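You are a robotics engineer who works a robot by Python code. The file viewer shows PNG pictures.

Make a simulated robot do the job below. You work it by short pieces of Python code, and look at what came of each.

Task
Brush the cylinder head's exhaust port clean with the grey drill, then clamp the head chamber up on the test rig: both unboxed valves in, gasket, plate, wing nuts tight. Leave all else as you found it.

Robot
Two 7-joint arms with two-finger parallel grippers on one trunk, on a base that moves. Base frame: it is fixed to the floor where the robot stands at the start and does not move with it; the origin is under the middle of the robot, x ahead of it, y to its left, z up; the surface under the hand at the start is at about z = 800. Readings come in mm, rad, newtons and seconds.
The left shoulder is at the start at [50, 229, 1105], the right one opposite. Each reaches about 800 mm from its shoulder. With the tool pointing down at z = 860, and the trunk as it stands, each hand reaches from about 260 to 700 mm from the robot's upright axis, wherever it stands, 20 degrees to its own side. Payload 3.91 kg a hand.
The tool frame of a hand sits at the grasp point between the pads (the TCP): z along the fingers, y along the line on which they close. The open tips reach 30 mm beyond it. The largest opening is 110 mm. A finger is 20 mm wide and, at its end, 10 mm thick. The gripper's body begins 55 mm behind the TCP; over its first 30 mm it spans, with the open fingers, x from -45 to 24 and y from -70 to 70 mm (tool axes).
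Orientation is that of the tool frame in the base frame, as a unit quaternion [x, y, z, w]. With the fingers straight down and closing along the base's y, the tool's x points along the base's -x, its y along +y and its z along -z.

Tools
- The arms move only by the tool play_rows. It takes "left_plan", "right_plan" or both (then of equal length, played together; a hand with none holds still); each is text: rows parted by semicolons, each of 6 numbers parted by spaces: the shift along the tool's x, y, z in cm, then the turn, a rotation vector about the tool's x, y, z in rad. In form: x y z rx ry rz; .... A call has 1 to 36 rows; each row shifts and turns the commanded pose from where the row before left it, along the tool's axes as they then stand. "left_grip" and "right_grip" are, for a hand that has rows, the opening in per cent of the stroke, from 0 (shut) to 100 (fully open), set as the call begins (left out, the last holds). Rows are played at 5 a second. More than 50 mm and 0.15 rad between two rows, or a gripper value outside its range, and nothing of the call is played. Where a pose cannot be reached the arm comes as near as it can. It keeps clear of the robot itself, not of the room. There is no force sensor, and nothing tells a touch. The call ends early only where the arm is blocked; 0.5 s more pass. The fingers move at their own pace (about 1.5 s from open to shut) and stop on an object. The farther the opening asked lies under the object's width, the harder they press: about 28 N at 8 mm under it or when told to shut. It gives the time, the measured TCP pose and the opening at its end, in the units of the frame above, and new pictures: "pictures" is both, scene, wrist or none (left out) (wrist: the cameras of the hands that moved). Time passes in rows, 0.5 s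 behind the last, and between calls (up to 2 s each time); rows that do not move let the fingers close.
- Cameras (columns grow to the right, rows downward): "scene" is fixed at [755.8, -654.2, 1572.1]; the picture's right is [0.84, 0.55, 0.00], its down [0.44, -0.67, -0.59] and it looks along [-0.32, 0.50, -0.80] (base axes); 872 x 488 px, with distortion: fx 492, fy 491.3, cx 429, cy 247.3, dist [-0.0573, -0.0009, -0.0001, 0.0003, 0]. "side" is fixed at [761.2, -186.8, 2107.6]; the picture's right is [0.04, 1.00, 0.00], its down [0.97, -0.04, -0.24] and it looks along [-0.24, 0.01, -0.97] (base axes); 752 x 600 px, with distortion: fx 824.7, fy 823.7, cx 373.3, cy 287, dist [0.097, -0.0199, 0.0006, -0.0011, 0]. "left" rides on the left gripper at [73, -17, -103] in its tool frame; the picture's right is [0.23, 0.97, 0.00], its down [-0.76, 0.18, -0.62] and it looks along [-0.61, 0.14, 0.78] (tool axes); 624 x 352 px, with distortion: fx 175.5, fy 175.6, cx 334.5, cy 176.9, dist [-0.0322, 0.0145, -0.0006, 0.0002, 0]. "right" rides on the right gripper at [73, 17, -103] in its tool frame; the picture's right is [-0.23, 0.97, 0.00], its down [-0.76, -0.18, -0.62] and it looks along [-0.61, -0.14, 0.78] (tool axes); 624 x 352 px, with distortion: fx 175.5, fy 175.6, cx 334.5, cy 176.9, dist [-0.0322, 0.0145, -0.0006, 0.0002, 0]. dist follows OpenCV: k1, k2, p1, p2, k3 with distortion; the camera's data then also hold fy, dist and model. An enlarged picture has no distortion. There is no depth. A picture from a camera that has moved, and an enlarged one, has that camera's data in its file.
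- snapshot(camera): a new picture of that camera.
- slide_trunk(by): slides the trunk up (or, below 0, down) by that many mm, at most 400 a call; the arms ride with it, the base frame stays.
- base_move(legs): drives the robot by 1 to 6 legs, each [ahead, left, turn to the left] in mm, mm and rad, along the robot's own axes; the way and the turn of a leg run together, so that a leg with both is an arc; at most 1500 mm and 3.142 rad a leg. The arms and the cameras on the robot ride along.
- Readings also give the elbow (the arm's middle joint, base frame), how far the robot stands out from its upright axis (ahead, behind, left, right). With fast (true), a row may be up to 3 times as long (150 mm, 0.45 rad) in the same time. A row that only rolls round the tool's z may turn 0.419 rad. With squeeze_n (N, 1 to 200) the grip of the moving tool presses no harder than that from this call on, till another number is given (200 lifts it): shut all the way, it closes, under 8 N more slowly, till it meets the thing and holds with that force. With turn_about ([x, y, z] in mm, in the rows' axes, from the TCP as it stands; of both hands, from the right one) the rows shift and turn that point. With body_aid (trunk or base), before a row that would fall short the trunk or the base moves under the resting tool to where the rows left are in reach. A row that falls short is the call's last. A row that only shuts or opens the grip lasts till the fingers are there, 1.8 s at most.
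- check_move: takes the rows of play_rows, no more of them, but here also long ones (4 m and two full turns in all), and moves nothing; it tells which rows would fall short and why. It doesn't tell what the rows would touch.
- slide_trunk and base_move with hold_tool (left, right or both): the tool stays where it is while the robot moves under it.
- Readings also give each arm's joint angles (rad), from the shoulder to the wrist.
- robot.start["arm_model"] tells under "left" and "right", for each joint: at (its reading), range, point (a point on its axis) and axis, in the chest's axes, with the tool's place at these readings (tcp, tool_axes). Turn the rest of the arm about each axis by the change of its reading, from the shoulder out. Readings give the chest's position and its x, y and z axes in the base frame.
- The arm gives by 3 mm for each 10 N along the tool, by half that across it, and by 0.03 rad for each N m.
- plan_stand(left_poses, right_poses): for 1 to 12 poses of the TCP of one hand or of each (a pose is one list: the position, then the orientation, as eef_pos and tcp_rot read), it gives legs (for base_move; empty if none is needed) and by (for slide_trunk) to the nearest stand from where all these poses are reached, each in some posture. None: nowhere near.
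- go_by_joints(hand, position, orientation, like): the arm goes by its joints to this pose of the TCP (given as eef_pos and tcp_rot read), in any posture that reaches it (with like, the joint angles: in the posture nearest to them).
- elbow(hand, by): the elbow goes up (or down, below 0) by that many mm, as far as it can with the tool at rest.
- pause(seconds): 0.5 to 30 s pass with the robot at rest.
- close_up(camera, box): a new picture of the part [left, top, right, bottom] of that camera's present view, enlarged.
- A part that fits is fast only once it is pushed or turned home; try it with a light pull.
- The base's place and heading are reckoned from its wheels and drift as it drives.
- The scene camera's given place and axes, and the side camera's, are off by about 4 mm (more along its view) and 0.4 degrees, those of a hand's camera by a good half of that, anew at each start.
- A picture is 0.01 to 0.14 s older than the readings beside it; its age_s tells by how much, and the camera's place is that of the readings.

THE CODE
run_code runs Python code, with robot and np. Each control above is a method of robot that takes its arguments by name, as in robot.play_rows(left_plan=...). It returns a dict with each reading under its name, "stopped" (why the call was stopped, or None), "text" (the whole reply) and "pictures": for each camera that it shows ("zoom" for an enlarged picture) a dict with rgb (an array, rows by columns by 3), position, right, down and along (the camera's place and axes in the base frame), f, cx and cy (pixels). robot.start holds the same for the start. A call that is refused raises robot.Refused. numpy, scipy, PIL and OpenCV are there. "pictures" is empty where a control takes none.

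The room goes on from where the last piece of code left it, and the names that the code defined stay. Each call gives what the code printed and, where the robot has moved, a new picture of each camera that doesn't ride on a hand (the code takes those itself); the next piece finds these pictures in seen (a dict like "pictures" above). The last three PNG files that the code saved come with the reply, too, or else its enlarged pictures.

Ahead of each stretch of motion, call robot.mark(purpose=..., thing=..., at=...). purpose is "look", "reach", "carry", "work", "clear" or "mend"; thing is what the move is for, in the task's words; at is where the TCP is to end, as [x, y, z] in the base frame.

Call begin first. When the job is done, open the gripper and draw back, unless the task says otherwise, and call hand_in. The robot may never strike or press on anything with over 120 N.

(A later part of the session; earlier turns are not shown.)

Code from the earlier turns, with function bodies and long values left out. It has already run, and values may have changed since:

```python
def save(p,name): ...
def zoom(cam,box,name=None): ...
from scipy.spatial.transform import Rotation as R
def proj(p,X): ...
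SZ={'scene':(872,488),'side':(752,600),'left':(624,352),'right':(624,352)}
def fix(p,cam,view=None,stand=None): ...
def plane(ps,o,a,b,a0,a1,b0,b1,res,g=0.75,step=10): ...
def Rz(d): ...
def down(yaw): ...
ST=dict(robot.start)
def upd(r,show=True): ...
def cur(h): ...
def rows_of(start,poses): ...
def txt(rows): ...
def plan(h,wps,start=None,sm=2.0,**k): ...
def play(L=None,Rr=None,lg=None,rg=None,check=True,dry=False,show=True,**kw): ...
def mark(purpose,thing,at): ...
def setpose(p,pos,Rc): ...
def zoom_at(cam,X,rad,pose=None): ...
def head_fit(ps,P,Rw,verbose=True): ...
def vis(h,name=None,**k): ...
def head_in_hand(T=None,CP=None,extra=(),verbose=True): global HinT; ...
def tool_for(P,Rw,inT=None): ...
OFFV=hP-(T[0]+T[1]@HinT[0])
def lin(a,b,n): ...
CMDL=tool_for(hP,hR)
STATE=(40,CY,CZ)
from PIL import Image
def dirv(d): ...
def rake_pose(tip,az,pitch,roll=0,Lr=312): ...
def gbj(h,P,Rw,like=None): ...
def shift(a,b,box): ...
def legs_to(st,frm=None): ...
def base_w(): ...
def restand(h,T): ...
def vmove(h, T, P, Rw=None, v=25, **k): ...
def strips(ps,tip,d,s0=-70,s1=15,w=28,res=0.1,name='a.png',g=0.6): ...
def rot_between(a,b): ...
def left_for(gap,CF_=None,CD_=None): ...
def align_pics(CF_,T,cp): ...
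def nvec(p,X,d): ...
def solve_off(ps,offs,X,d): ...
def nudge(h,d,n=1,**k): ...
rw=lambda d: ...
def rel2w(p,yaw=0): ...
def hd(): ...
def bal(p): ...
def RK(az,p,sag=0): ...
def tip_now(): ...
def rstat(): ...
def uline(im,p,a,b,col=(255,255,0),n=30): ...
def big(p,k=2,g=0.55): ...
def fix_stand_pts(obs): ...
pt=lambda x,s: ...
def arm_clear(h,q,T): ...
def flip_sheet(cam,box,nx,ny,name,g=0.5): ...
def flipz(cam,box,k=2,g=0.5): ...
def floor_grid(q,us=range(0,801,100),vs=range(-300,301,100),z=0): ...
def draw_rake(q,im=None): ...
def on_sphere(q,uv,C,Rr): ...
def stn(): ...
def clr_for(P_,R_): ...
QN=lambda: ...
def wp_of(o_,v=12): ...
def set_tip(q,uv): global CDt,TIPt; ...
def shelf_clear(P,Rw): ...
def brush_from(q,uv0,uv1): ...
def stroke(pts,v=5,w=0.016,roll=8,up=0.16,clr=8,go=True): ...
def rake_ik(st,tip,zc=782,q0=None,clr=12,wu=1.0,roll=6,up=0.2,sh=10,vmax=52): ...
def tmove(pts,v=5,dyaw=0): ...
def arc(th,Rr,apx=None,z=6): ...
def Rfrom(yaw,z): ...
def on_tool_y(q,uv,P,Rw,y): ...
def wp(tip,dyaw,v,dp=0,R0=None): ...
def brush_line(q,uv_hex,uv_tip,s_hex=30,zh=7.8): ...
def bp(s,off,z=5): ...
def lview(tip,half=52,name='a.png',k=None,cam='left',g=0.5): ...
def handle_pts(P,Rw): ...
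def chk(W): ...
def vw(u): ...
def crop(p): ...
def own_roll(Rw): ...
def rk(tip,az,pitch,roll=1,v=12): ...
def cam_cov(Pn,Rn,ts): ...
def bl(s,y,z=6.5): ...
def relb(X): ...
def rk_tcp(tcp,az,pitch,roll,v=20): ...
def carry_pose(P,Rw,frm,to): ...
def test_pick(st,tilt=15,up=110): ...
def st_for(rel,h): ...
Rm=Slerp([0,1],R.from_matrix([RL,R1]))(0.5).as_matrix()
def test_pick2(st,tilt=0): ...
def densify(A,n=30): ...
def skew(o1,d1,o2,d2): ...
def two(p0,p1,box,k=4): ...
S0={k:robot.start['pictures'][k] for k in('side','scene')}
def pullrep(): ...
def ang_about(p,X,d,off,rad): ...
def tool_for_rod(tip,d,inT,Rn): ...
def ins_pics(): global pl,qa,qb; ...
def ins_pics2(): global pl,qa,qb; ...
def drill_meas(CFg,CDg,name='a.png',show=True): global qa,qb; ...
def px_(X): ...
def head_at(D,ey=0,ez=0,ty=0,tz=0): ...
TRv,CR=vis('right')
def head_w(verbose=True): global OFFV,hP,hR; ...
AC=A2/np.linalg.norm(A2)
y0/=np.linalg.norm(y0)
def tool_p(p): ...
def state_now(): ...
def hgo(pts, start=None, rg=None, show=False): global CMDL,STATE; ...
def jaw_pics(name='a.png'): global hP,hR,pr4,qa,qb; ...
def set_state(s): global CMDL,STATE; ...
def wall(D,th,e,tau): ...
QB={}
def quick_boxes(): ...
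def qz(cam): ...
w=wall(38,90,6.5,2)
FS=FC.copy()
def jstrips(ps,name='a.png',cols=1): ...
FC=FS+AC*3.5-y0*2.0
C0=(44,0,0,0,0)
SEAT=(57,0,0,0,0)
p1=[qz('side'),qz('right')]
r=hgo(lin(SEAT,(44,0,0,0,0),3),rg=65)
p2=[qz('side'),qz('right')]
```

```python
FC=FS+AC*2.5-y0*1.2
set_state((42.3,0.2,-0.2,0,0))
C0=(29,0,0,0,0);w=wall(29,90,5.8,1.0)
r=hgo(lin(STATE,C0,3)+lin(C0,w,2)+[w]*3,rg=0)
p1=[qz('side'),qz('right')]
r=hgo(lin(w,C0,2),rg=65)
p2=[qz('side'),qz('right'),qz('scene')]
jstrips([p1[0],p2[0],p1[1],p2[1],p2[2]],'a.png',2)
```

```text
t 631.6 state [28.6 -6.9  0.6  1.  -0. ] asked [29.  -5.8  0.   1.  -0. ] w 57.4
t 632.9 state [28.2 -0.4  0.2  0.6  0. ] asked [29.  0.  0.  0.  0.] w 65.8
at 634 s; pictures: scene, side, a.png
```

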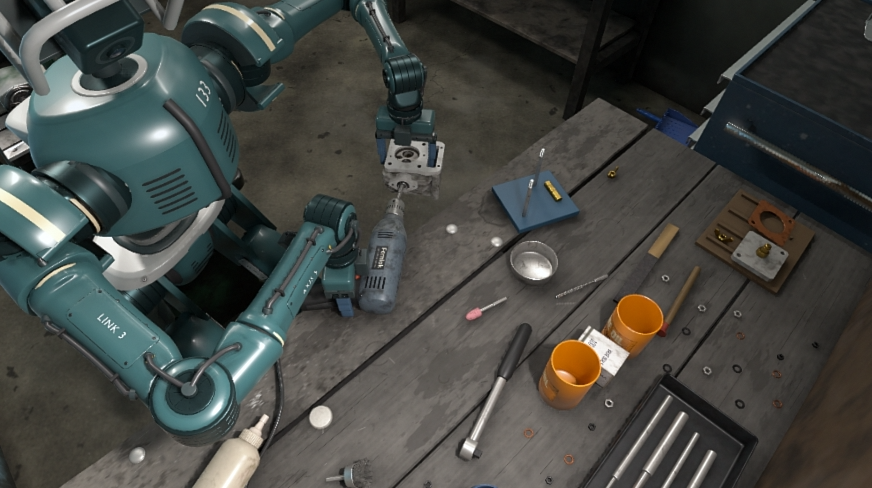

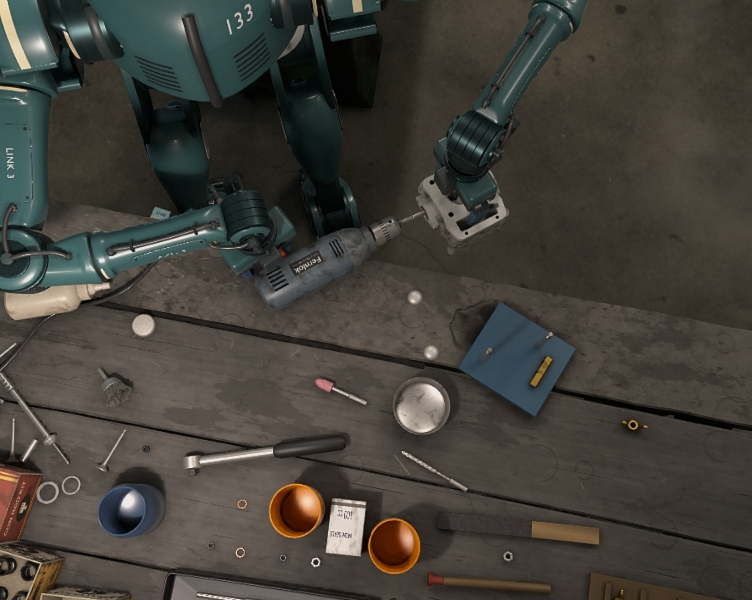

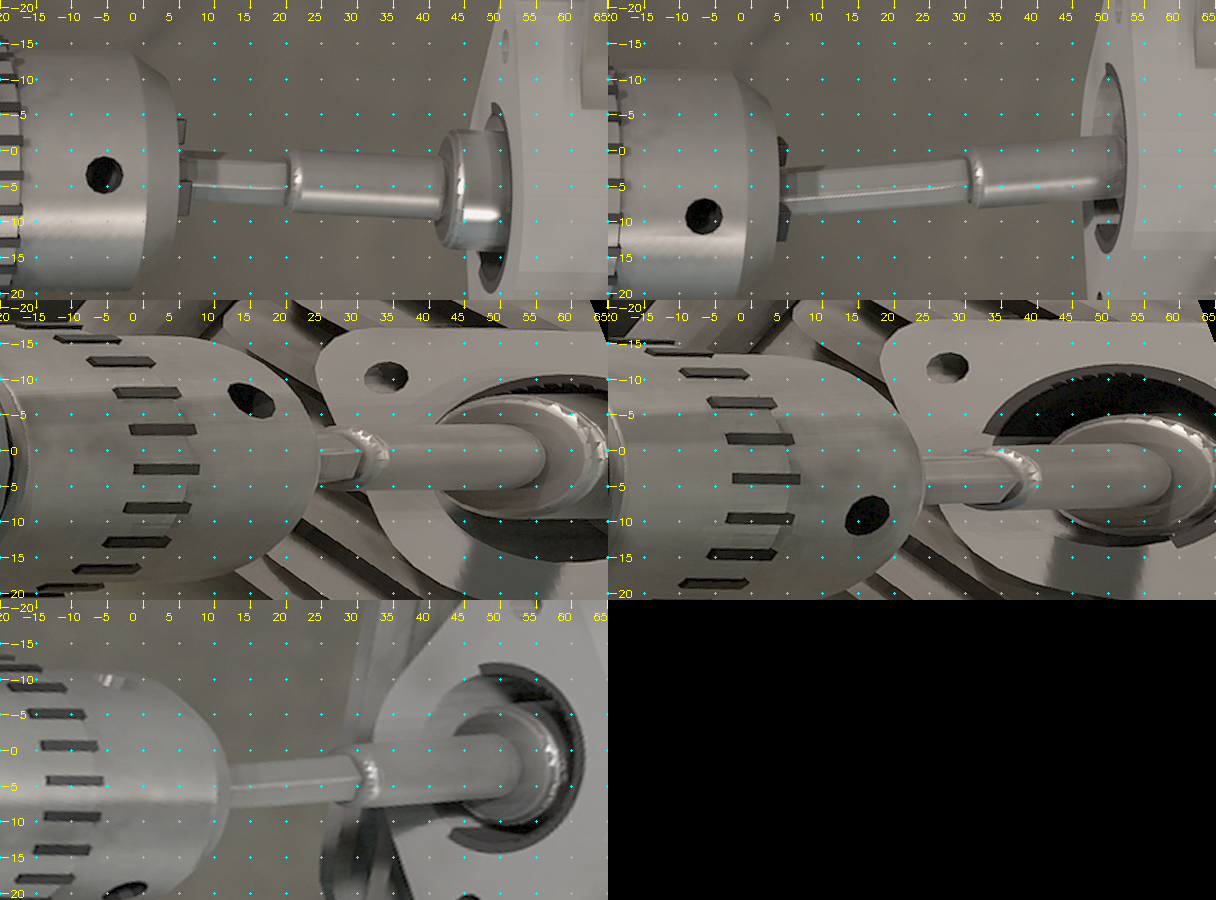

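```python
FC=FS+AC*1.7-y0*5.3
set_state((28.7,4.3,-1.1,0,0))
a=(31,0.3,2.2,0,0)
r=hgo(lin(STATE,a,3)+lin(a,(42,0,2.0,0,0),5))
p2=[qz('side'),qz('right'),qz('scene')]
jstrips(p2,'a.png',2)
```

```text
t 635.8 state [39.6 -0.3  2.3  0.4 -0.3] asked [42.  0.  2.  0.  0.] w 65.9
at 636 s; pictures: scene, side, a.png
```

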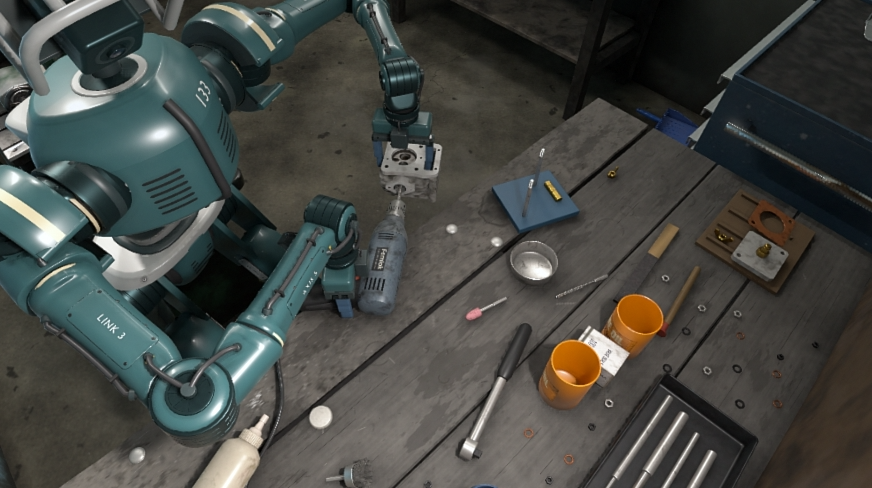

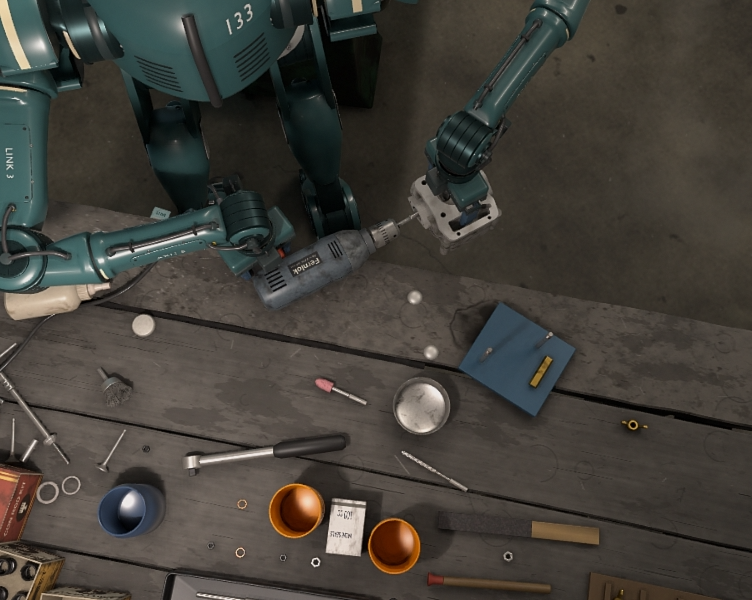

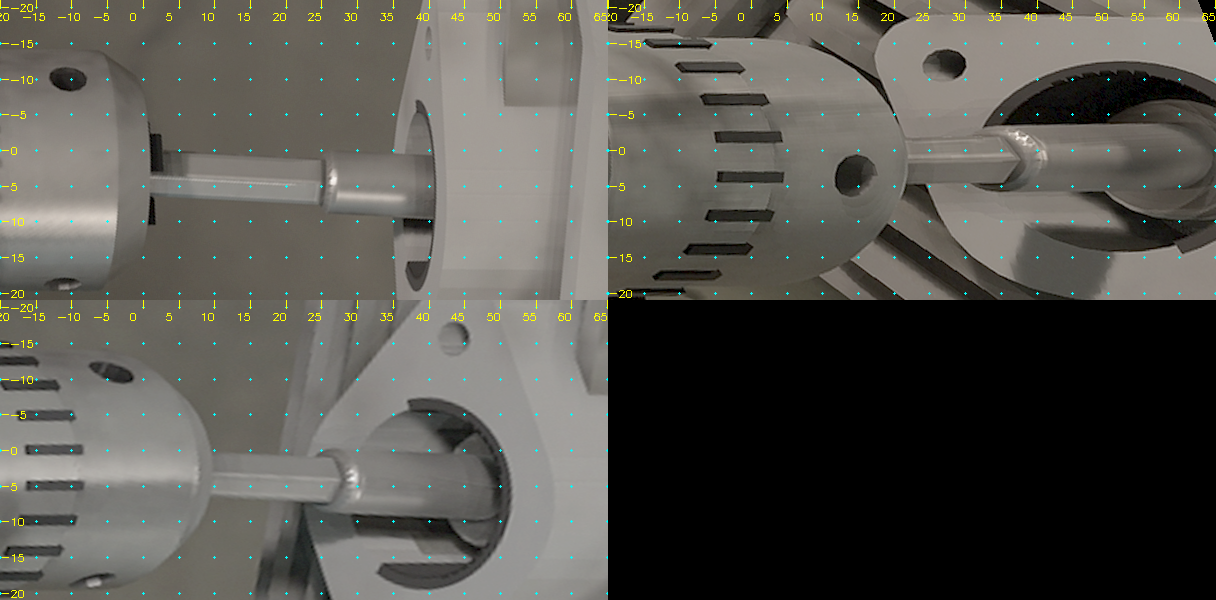

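```python
FC=FS+AC*3.5-y0*2.0
set_state((43.5,-3.8,2.2,0,0))
SEAT=(57,0,0,0,0);a=(46,0,0.8,0,0)
r=hgo(lin(STATE,a,3)+lin(a,SEAT,5)+[SEAT],rg=0)
p0=[qz('side')]
b_=(53.5,0,0,0,0);w=wall(53.5,90,11,-3)
r=hgo([b_]+lin(b_,w,3)+[w]*6,rg=0)
p1=[qz('side'),qz('right')]
r=hgo(lin(w,b_,3)+[SEAT]*2,rg=0)
r=hgo([SEAT,SEAT,SEAT,b_,(49,0,0,0,0)],rg=65)
p2=[qz('side'),qz('right'),qz('scene')]
jstrips([p0[0],p1[0],p1[1],p2[0],p2[1],p2[2]],'a.png',2)
HinT2,zl=head_in_hand()
```

```text
t 637.8 state [52.5  1.8 -0.3  0.6 -0.9] asked [57  0  0  0  0] w 57.6
t 640.4 state [51.6 -9.1  2.  -2.8 -0.2] asked [ 53.5 -11.    0.   -3.    0. ] w 57.2
t 641.9 state [53.6 -1.4  0.   0.4 -0.6] asked [57  0  0  0  0] w 57.2
t 643.7 state [47.8 -0.8  1.3  0.3  0. ] asked [49  0  0  0  0] w 66.1
in-hand change [ 3.48 -0.02  1.42] [ 0.03 -0.43  0.01] 7
at 644 s; pictures: scene, side, a.png
```

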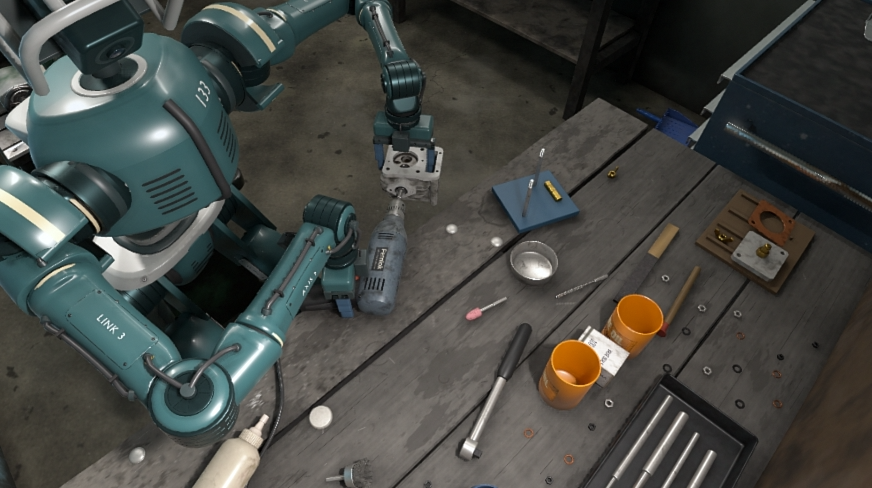

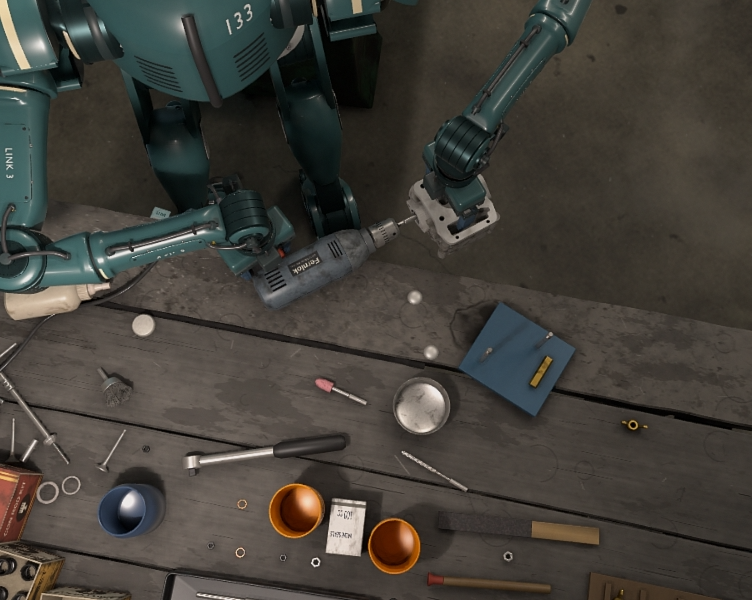

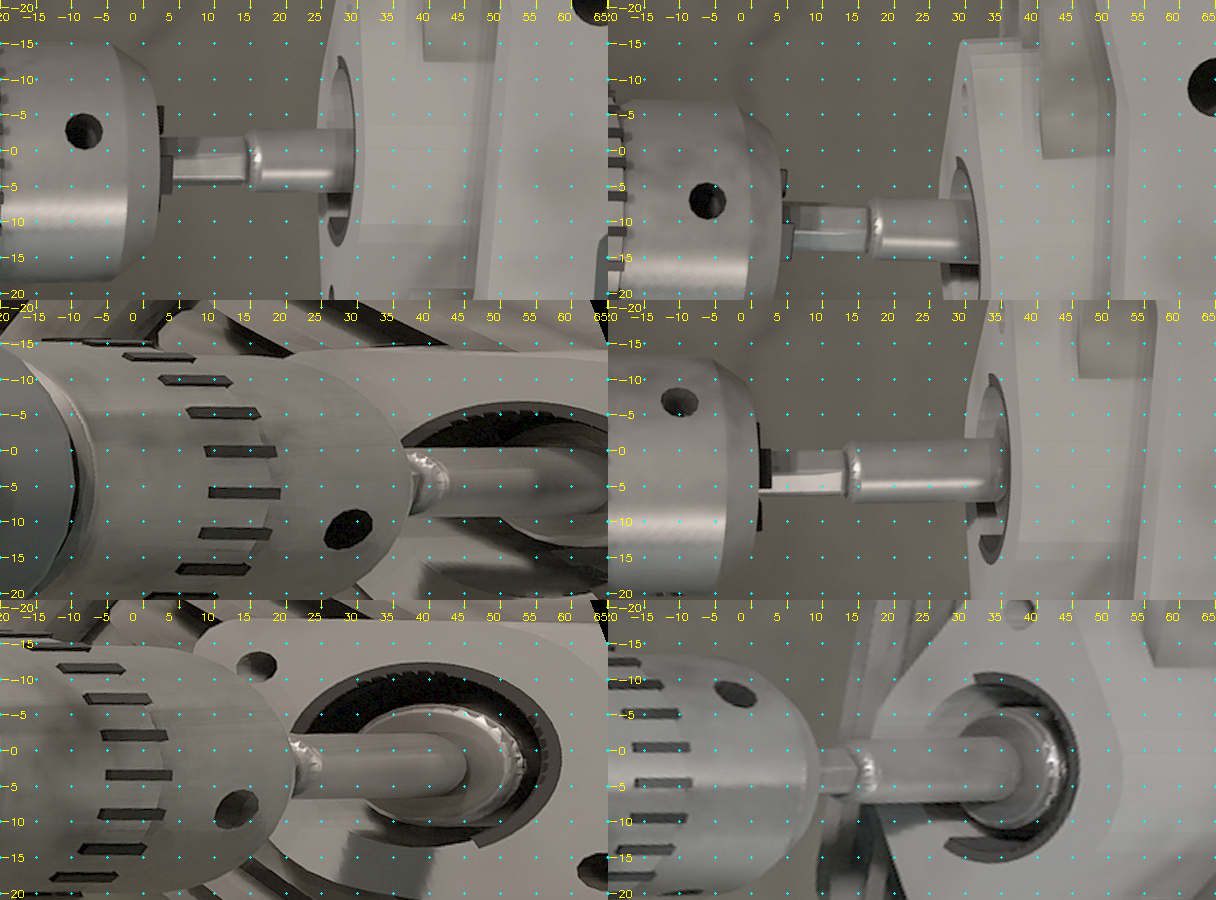

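```python
HinT=HinT2
PRr0=cur('right')
def rdef():
    P,Rw=cur('right');d=P-PRr0[0];rv=R.from_matrix(Rw@PRr0[1].T).as_rotvec();return 'right: along %.1f y %.1f z %.1f yaw %.1f pitch %.1f mrad'%(d@AC,d@y0,d[2],rv[2]*1e3,rv@y0*1e3)
def hgo(pts,start=None,rg=None,show=False):
    global CMDL,STATE
    poses=[tool_p(p) for p in pts];L=rows_of(start or CMDL,poses);CMDL=poses[-1];STATE=tuple(pts[-1])
    mark('work','exhaust port',CMDL[0])
    r=play(L,[np.zeros(6)]*len(L) if rg is not None else None,rg=rg,check=False,show=show);print('t',r['clock'],'state',state_now().round(1),'asked',np.round(STATE,1),'w',ST['right_gripper_width'],rdef());return r
head_w()
FC=FS+AC*1.5-y0*2.8
print(state_now())
set_state((44.7,0.3,0.0,0,0))
def wedge(th,tau,d,de=0,rb=10): 
    t=np.radians(tau);return wall(d+13.3*np.tan(t),th,13.3/np.cos(t)-rb+de,tau)
a=(24,0,0,0,0);w=wedge(90,20,17.5);print(w)
L=rows_of(CMDL,[tool_p(p) for p in lin(STATE,a,4)+lin(a,w,6)]);print(robot.check_move(left_plan=txt(L))['text'])
r=hgo(lin(STATE,a,4)+lin(a,w,6))
def far_pics(name='a.png'):
    ps=[zoom_at('side',FS+AC*30,45),zoom_at('scene',FS+AC*35,45)]
    ims=[plane([p],FS,nvec(p,FS,AC),AC,-25,25,-20,85,0.1,g=0.55,step=5) for p in ps];Image.fromarray(np.vstack(ims)).save(name);return ps
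far_pics()
```

```text
head [299.81 -47.97 861.17] [-63.97  -0.2    0.84] vs reading [ 0.19  0.15 -0.34] [-0.26 -0.31 -0.04]
[43.54 -0.   -1.57  0.29  0.43]
(np.float64(22.34080411574049), np.float64(-4.1535643739296315), np.float64(2.5433246577927016e-16), np.float64(20.0), np.float64(-1.2246467991473533e-15))
every row is in reach
t 646.1 state [20.4 -3.6 -0.7 20.2  0.3] asked [22.3 -4.2  0.  20.  -0. ] w 66.0 right: along 0.0 y 0.1 z 0.0 yaw -1.9 pitch 2.0 mrad
at 646 s; pictures: scene, side, a.png
```

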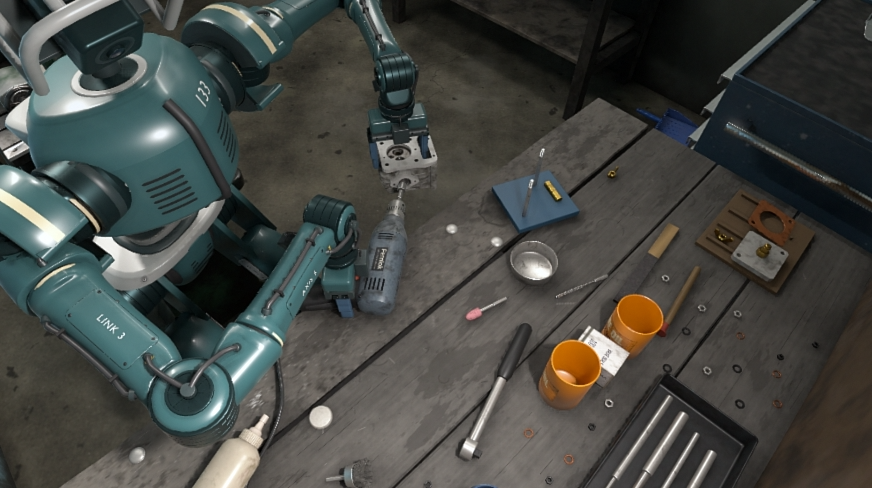

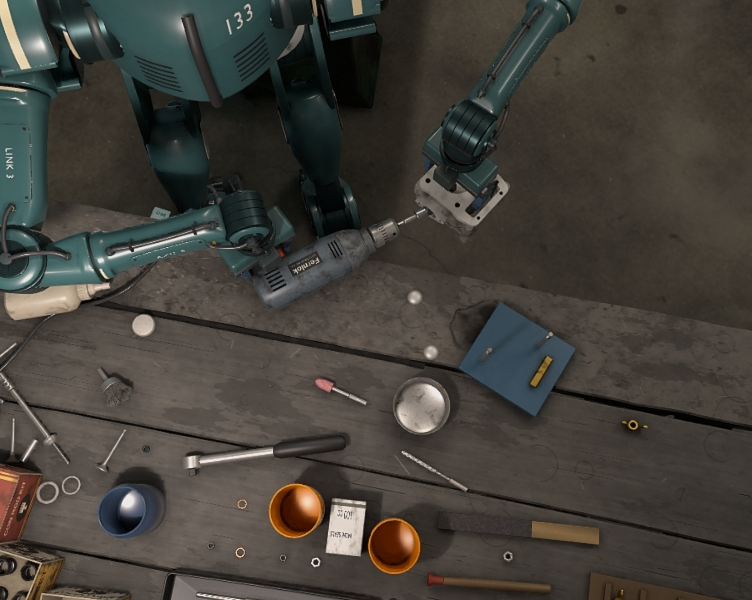

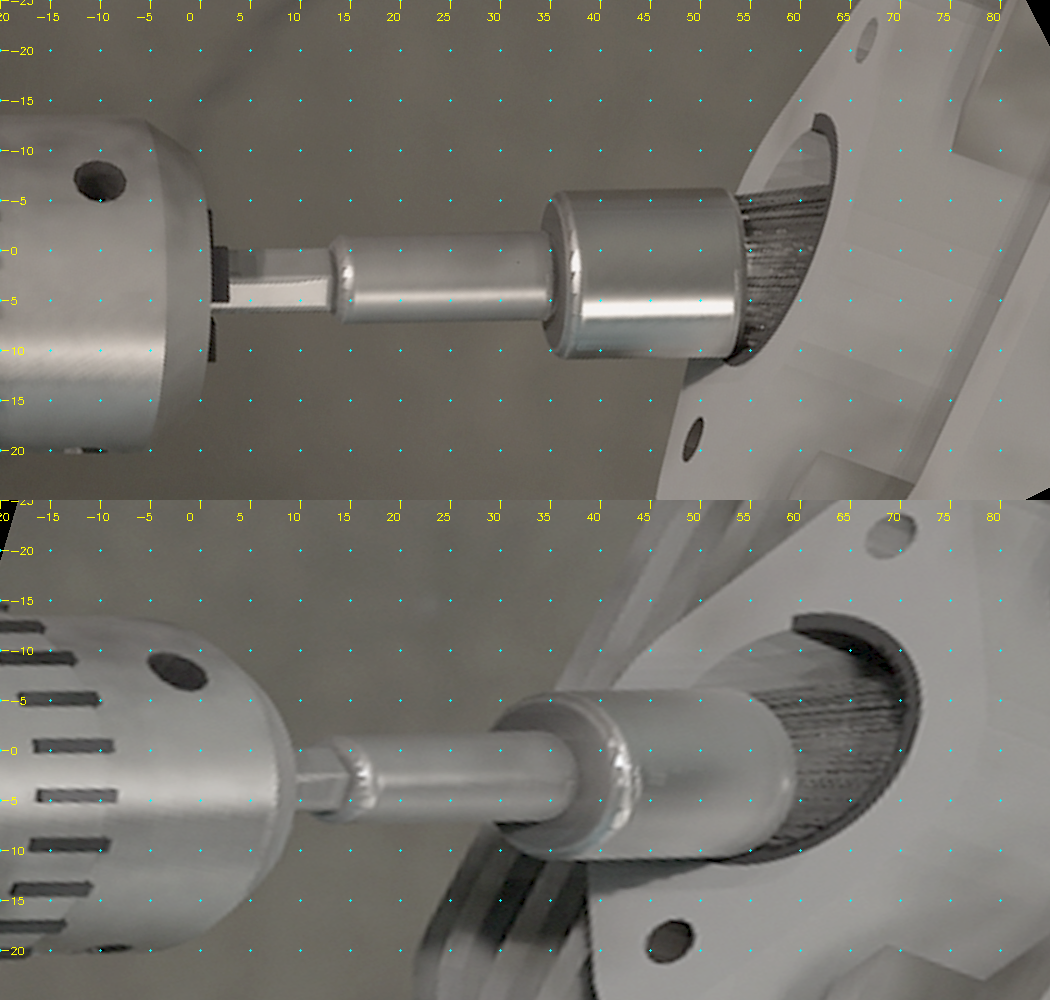

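```python
for cam,X,rad in(('side',FS+AC*30,45),('scene',FS+AC*35,45)):
    p=fix(S0[cam],cam);uv=proj(p,[X+rad*np.array(d) for d in(p['right'],-p['right'],p['down'],-p['down'])])
    QB[cam]=([int(uv[:,0].min()),int(uv[:,1].min()),int(uv[:,0].max()+1),int(uv[:,1].max()+1)],p['position'],Rm(p))
def jstrips(ps,name='a.png',cols=2):
    ims=[plane([p],FS,nvec(p,FS,AC),AC,-24,24,-15,80,0.14,g=0.55,step=5) for p in ps]
    ims+=[np.zeros_like(ims[0])]*(-len(ims)%cols)
    Image.fromarray(np.vstack([np.hstack(ims[i:i+cols]) for i in range(0,len(ims),cols)])).save(name)
set_state((21.6,-3.5,-0.3,20.2,0.3))
w0=STATE;w=(23.7,-5.6,0,25,0)
r=hgo([w0]+lin(w0,w,3)+[w]*3,rg=0)
p1=[qz('side'),qz('scene')]
r=hgo([w,w],rg=65)
r=upd(robot.pause(seconds=0.5),False)
p2=[qz('side'),qz('scene')]
jstrips([p1[0],p2[0],p1[1],p2[1]])
HinT2,zl=head_in_hand()
```

```text
t 648.4 state [21.3 -5.6 -1.9 24.7  0. ] asked [23.7 -5.6  0.  25.   0. ] w 57.5 right: along -0.9 y 1.1 z -0.4 yaw -14.6 pitch -0.3 mrad
t 650.1 state [21.8 -5.7 -2.2 24.7  0. ] asked [23.7 -5.6  0.  25.   0. ] w 65.9 right: along 0.8 y 0.2 z 1.5 yaw -0.0 pitch -2.0 mrad
in-hand change [1.22 0.09 0.37] [ 0.03 -0.64  0.97] 7
at 651 s; pictures: scene, side, a.png
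```

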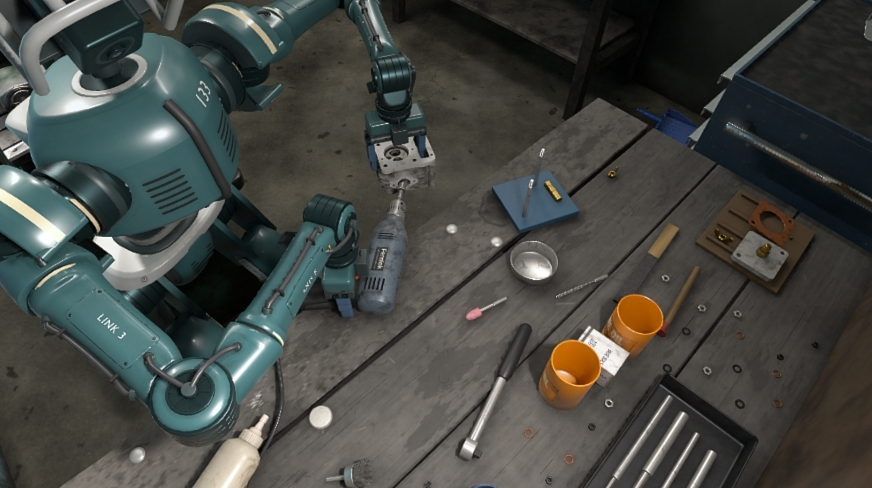

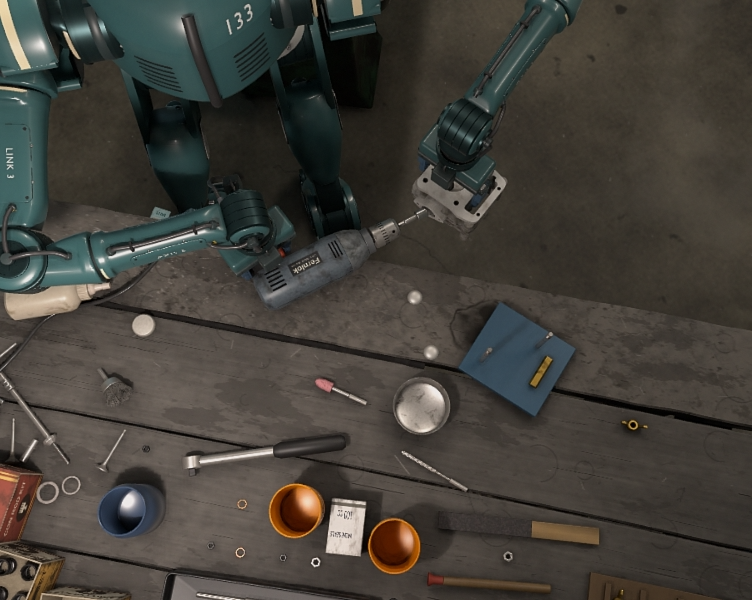

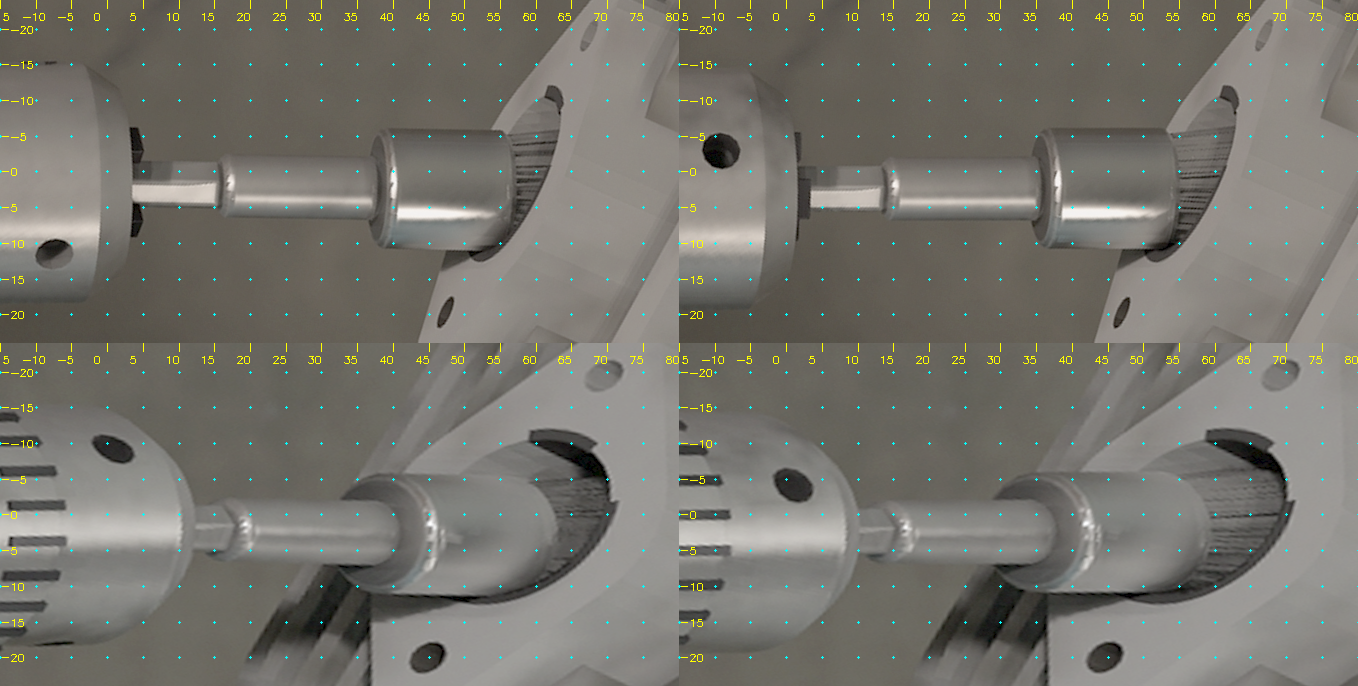

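```python
from scipy.optimize import brentq
HinT=HinT2;head_w();s=state_now();print(s)
def wedge(th,d,i=1.3,dz=0):
    t=brentq(lambda t:26.6*np.cos(t)-d*np.sin(t)-18.5+i,0.01,0.8)
    D,ey,ez,ty,tz=wall(d+13.3*np.tan(t),th,13.3/np.cos(t)-10+i/2,1.0)
    return (D,ey,ez+dz,np.degrees(np.arctan(np.tan(t)*ty)),np.degrees(np.arctan(np.tan(t)*tz)))
set_state(s)
w1=wedge(90,16.5,1.4);w2=wedge(90,32,1.9);print(np.round(w1,1),np.round(w2,1))
path=lin(STATE,w1,2)+[w1]*3+[wedge(90,d_,i_) for d_,i_ in((19.5,1.4),(23,1.5),(26,1.6),(29,1.8))]+[w2]*3
r=hgo(path,rg=0)
p1=[qz('side'),qz('scene')]
r=hgo([w2,w2,wall(w2[0],90,3,10)],rg=65)
p2=[qz('side'),qz('scene')]
jstrips([p1[0],p2[0],p1[1],p2[1]])
HinT2,zl=head_in_hand()
```

```text
head [271.59 -41.97 861.  ] [-40.44  -0.5    0.87] vs reading [ 0.77 -0.99  0.23] [-0.11 -0.22  0.02]
[22.7  -6.86 -1.41 23.76  0.72]
[22.7 -5.4  0.  25.1 -0. ] [35.9 -4.8  0.  16.2 -0. ]
t 653.6 state [37.2 -5.6  0.3 16.7  0. ] asked [35.9 -4.8  0.  16.2 -0. ] w 56.8 right: along -0.1 y 1.5 z -0.4 yaw -10.7 pitch -0.6 mrad
t 655.6 state [37.2 -2.5  1.  10.2  0.1] asked [35.9 -3.   0.  10.  -0. ] w 67.5 right: along 1.1 y 2.5 z -0.8 yaw -4.4 pitch 0.3 mrad
in-hand change [3.36 0.56 1.55] [ 0.08 -0.89  3.49] 7
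at 656 s; pictures: scene, side, a.png
```

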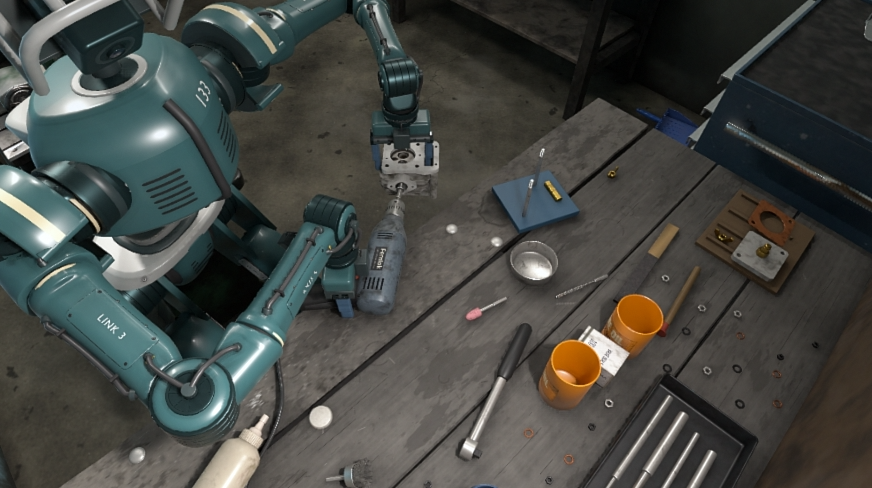

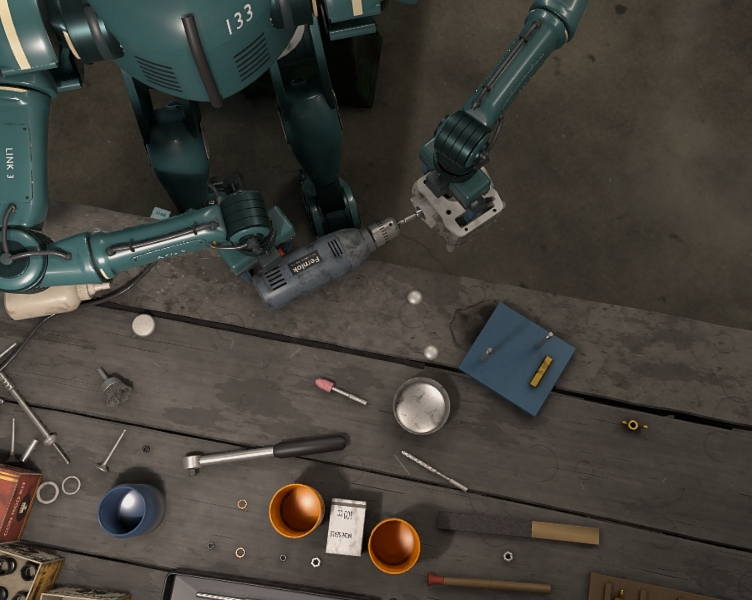

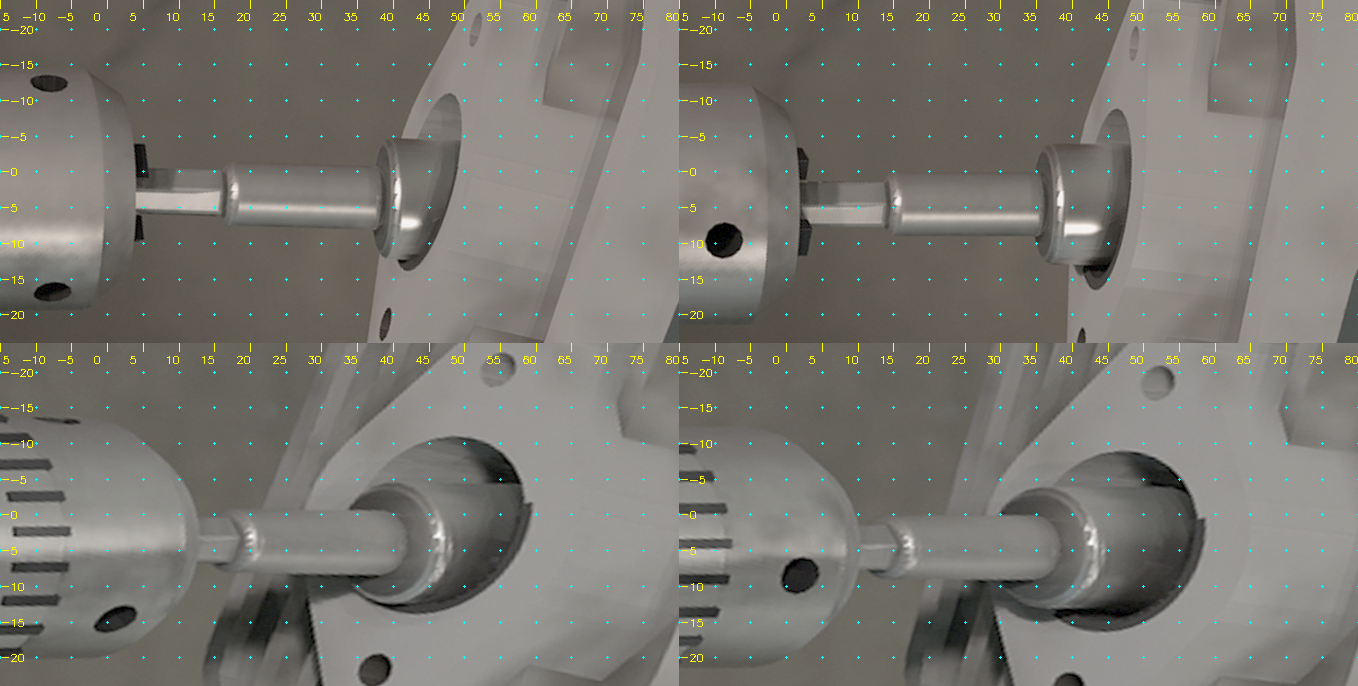

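```python
HinT=HinT2;print(ST['left_gripper_width'],HinT[0]);head_w()
FC=FS+AC*0-y0*4.5
s=state_now();print(s)
HB=(np.array([503.2,-194.7,876.8]),Rz(-50.0))
Pb,Rb=tool_for(HB[0]-OFFV*[1,1,0],HB[1]);print(Pb)
P1,R1=tool_p((20,0,0,3,0));P2,R2=tool_p((-16,0,0,0,0))
L=plan('left',[(P1,R1,8),(P2,R2,14),(P2+AC*8+[0,0,75],None,28),([400,-50,968],Rb,32),(Pb+[0,0,80],Rb,32),(Pb+[0,0,12],Rb,22),(Pb+[0,0,-2],Rb,5)])
print(len(L))
mark('mend','cylinder head',Pb)
r=play(L)
TLv,cpl=vis('left')
ph=[zoom_at('left',HB[0]+HB[1]@[0,15,0],75,cpl)]
hP,hR=head_fit(ph,*HB)
save(big(ph[0],2,0.7),'a.png')
```

```text
93.6 [7.6  0.62 6.41]
head [288.55 -41.57 862.13] [-57.49  -0.35   1.27] vs reading [-0.34  0.03  0.02] [ 0.02 -0.35  0.05]
[31.57 -2.32 -0.16  6.68  1.06]
[ 508.54 -200.77  882.94]
25
t 660.9 stopped: None
  left [ 509.05 -201.21  883.2 ] yaw -45.6 z [ -2.27   2.89 -99.93] w 93.6 q [ 1.43  0.56 -1.47  1.59  1.45 -1.64  0.05]
  right [ 386.37 -350.35  835.1 ] yaw 34.5 z [   0.12   -0.38 -100.  ] w 65.6 q [ 1.35  0.26 -1.59  1.9   1.34 -1.57  1.21]
left inliers 33 of 38 med 0.08 dpos [-1.52  1.35  0.73] drot mrad [ 0.96 -0.06  0.02]
 tool by vision [ 508.21 -200.53  882.98] reading [ 509.05 -201.21  883.2 ] z [ -2.19   2.8  -99.94]
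head [ 503.18 -194.52  876.8 ] [-49.87   0.1   -0.05] [(0, 'h1', np.float64(0.05)), (0, 'h2', np.float64(0.01)), (0, 'h3', np.float64(0.02)), (0, 'h4', np.float64(0.03)), (0, 's1', np.float64(0.01)), (0, 's3', np.float64(0.01)), (0, 's4', np.float64(0.03))]
at 661 s; pictures: scene, side, a.png
```

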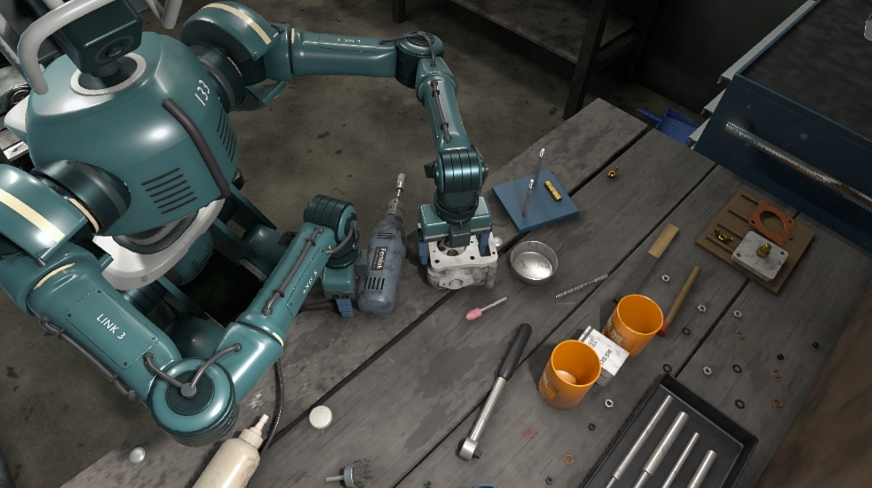

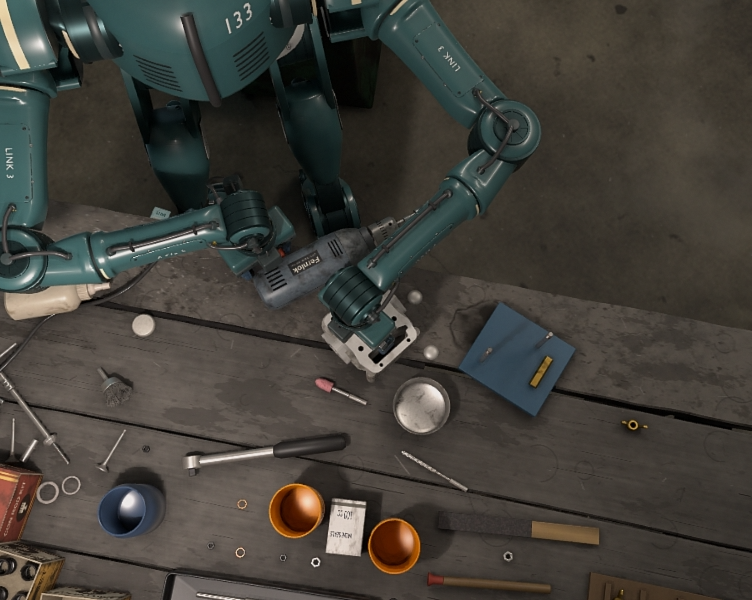

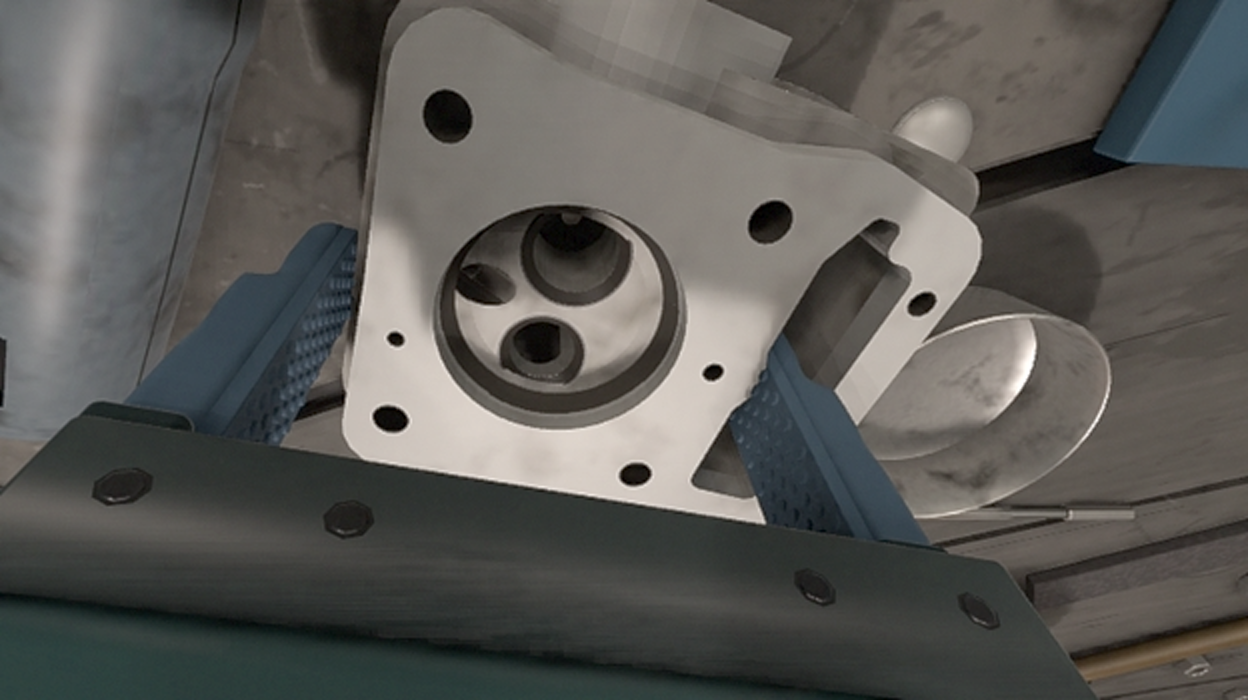

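```python
GH=hP+hR@[-3.2,0.3,0]+[0,0,2.5];RGH=down(-49.9)
mark('mend','cylinder head',GH)
r=play([np.zeros(6)],lg=101,check=False,show=False)
TLv,cpl=vis('left')
r=play(plan('left',[(GH,RGH,5)],start=TLv,sm=1.0),check=False,show=False)
r=play([np.zeros(6)],lg=0,check=False)
TLv,cpl=vis('left')
ph=[zoom_at('left',hP+hR@[0,15,0],75,cpl)];hP,hR=head_fit(ph,hP,hR)
HinT=(TLv[1].T@(hP-TLv[0]),TLv[1].T@hR);print(HinT[0])
qa=zoom_at('side',FS+AC*20,70);qb=zoom_at('scene',FS+AC*20,70);TRv,CR=vis('right');pr4=zoom_at('right',FS+AC*10,60,CR)
strips([qa,qb,pr4],FS,AC,-50,90,24,0.14,'a.png')
```

```text
left inliers 33 of 39 med 0.10 dpos [-0.23  1.55 -0.09] drot mrad [ 0.99  1.   -1.03]
 tool by vision [ 507.56 -200.06  880.86] reading [ 508.44 -200.42  881.  ] z [ -1.51   3.13 -99.94]
t 664.5 stopped: None
  left [ 501.86 -193.49  879.6 ] yaw -49.9 z [  -0.2     0.53 -100.  ] w 92.0 q [ 1.41  0.61 -1.46  1.64  1.44 -1.61 -0.02]
  right [ 384.88 -351.06  836.4 ] yaw 34.5 z [   0.12   -0.38 -100.  ] w 65.6 q [ 1.35  0.26 -1.59  1.9   1.34 -1.57  1.21]
left inliers 27 of 32 med 0.10 dpos [0.47 1.84 0.14] drot mrad [-1.54 -0.48  0.33]
 tool by vision [ 501.31 -192.68  878.89] reading [ 501.86 -193.49  879.6 ] z [  -0.21    0.48 -100.  ]
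head [ 503.06 -194.8   876.81] [-49.82   0.1   -0.1 ] [(0, 'h1', np.float64(0.03)), (0, 'h2', np.float64(0.01)), (0, 's1', np.float64(0.02)), (0, 's3', np.float64(0.01)), (0, 's4', np.float64(0.03))]
[-2.76 -0.03  2.07]
right inliers 24 of 26 med 0.11 dpos [-0.07 -0.46  0.29] drot mrad [0.57 1.07 0.75]
 tool by vision [ 384.83 -350.88  837.1 ] reading [ 384.88 -351.06  836.4 ] z [   0.21   -0.17 -100.  ]
at 665 s; pictures: scene, side, a.png
```

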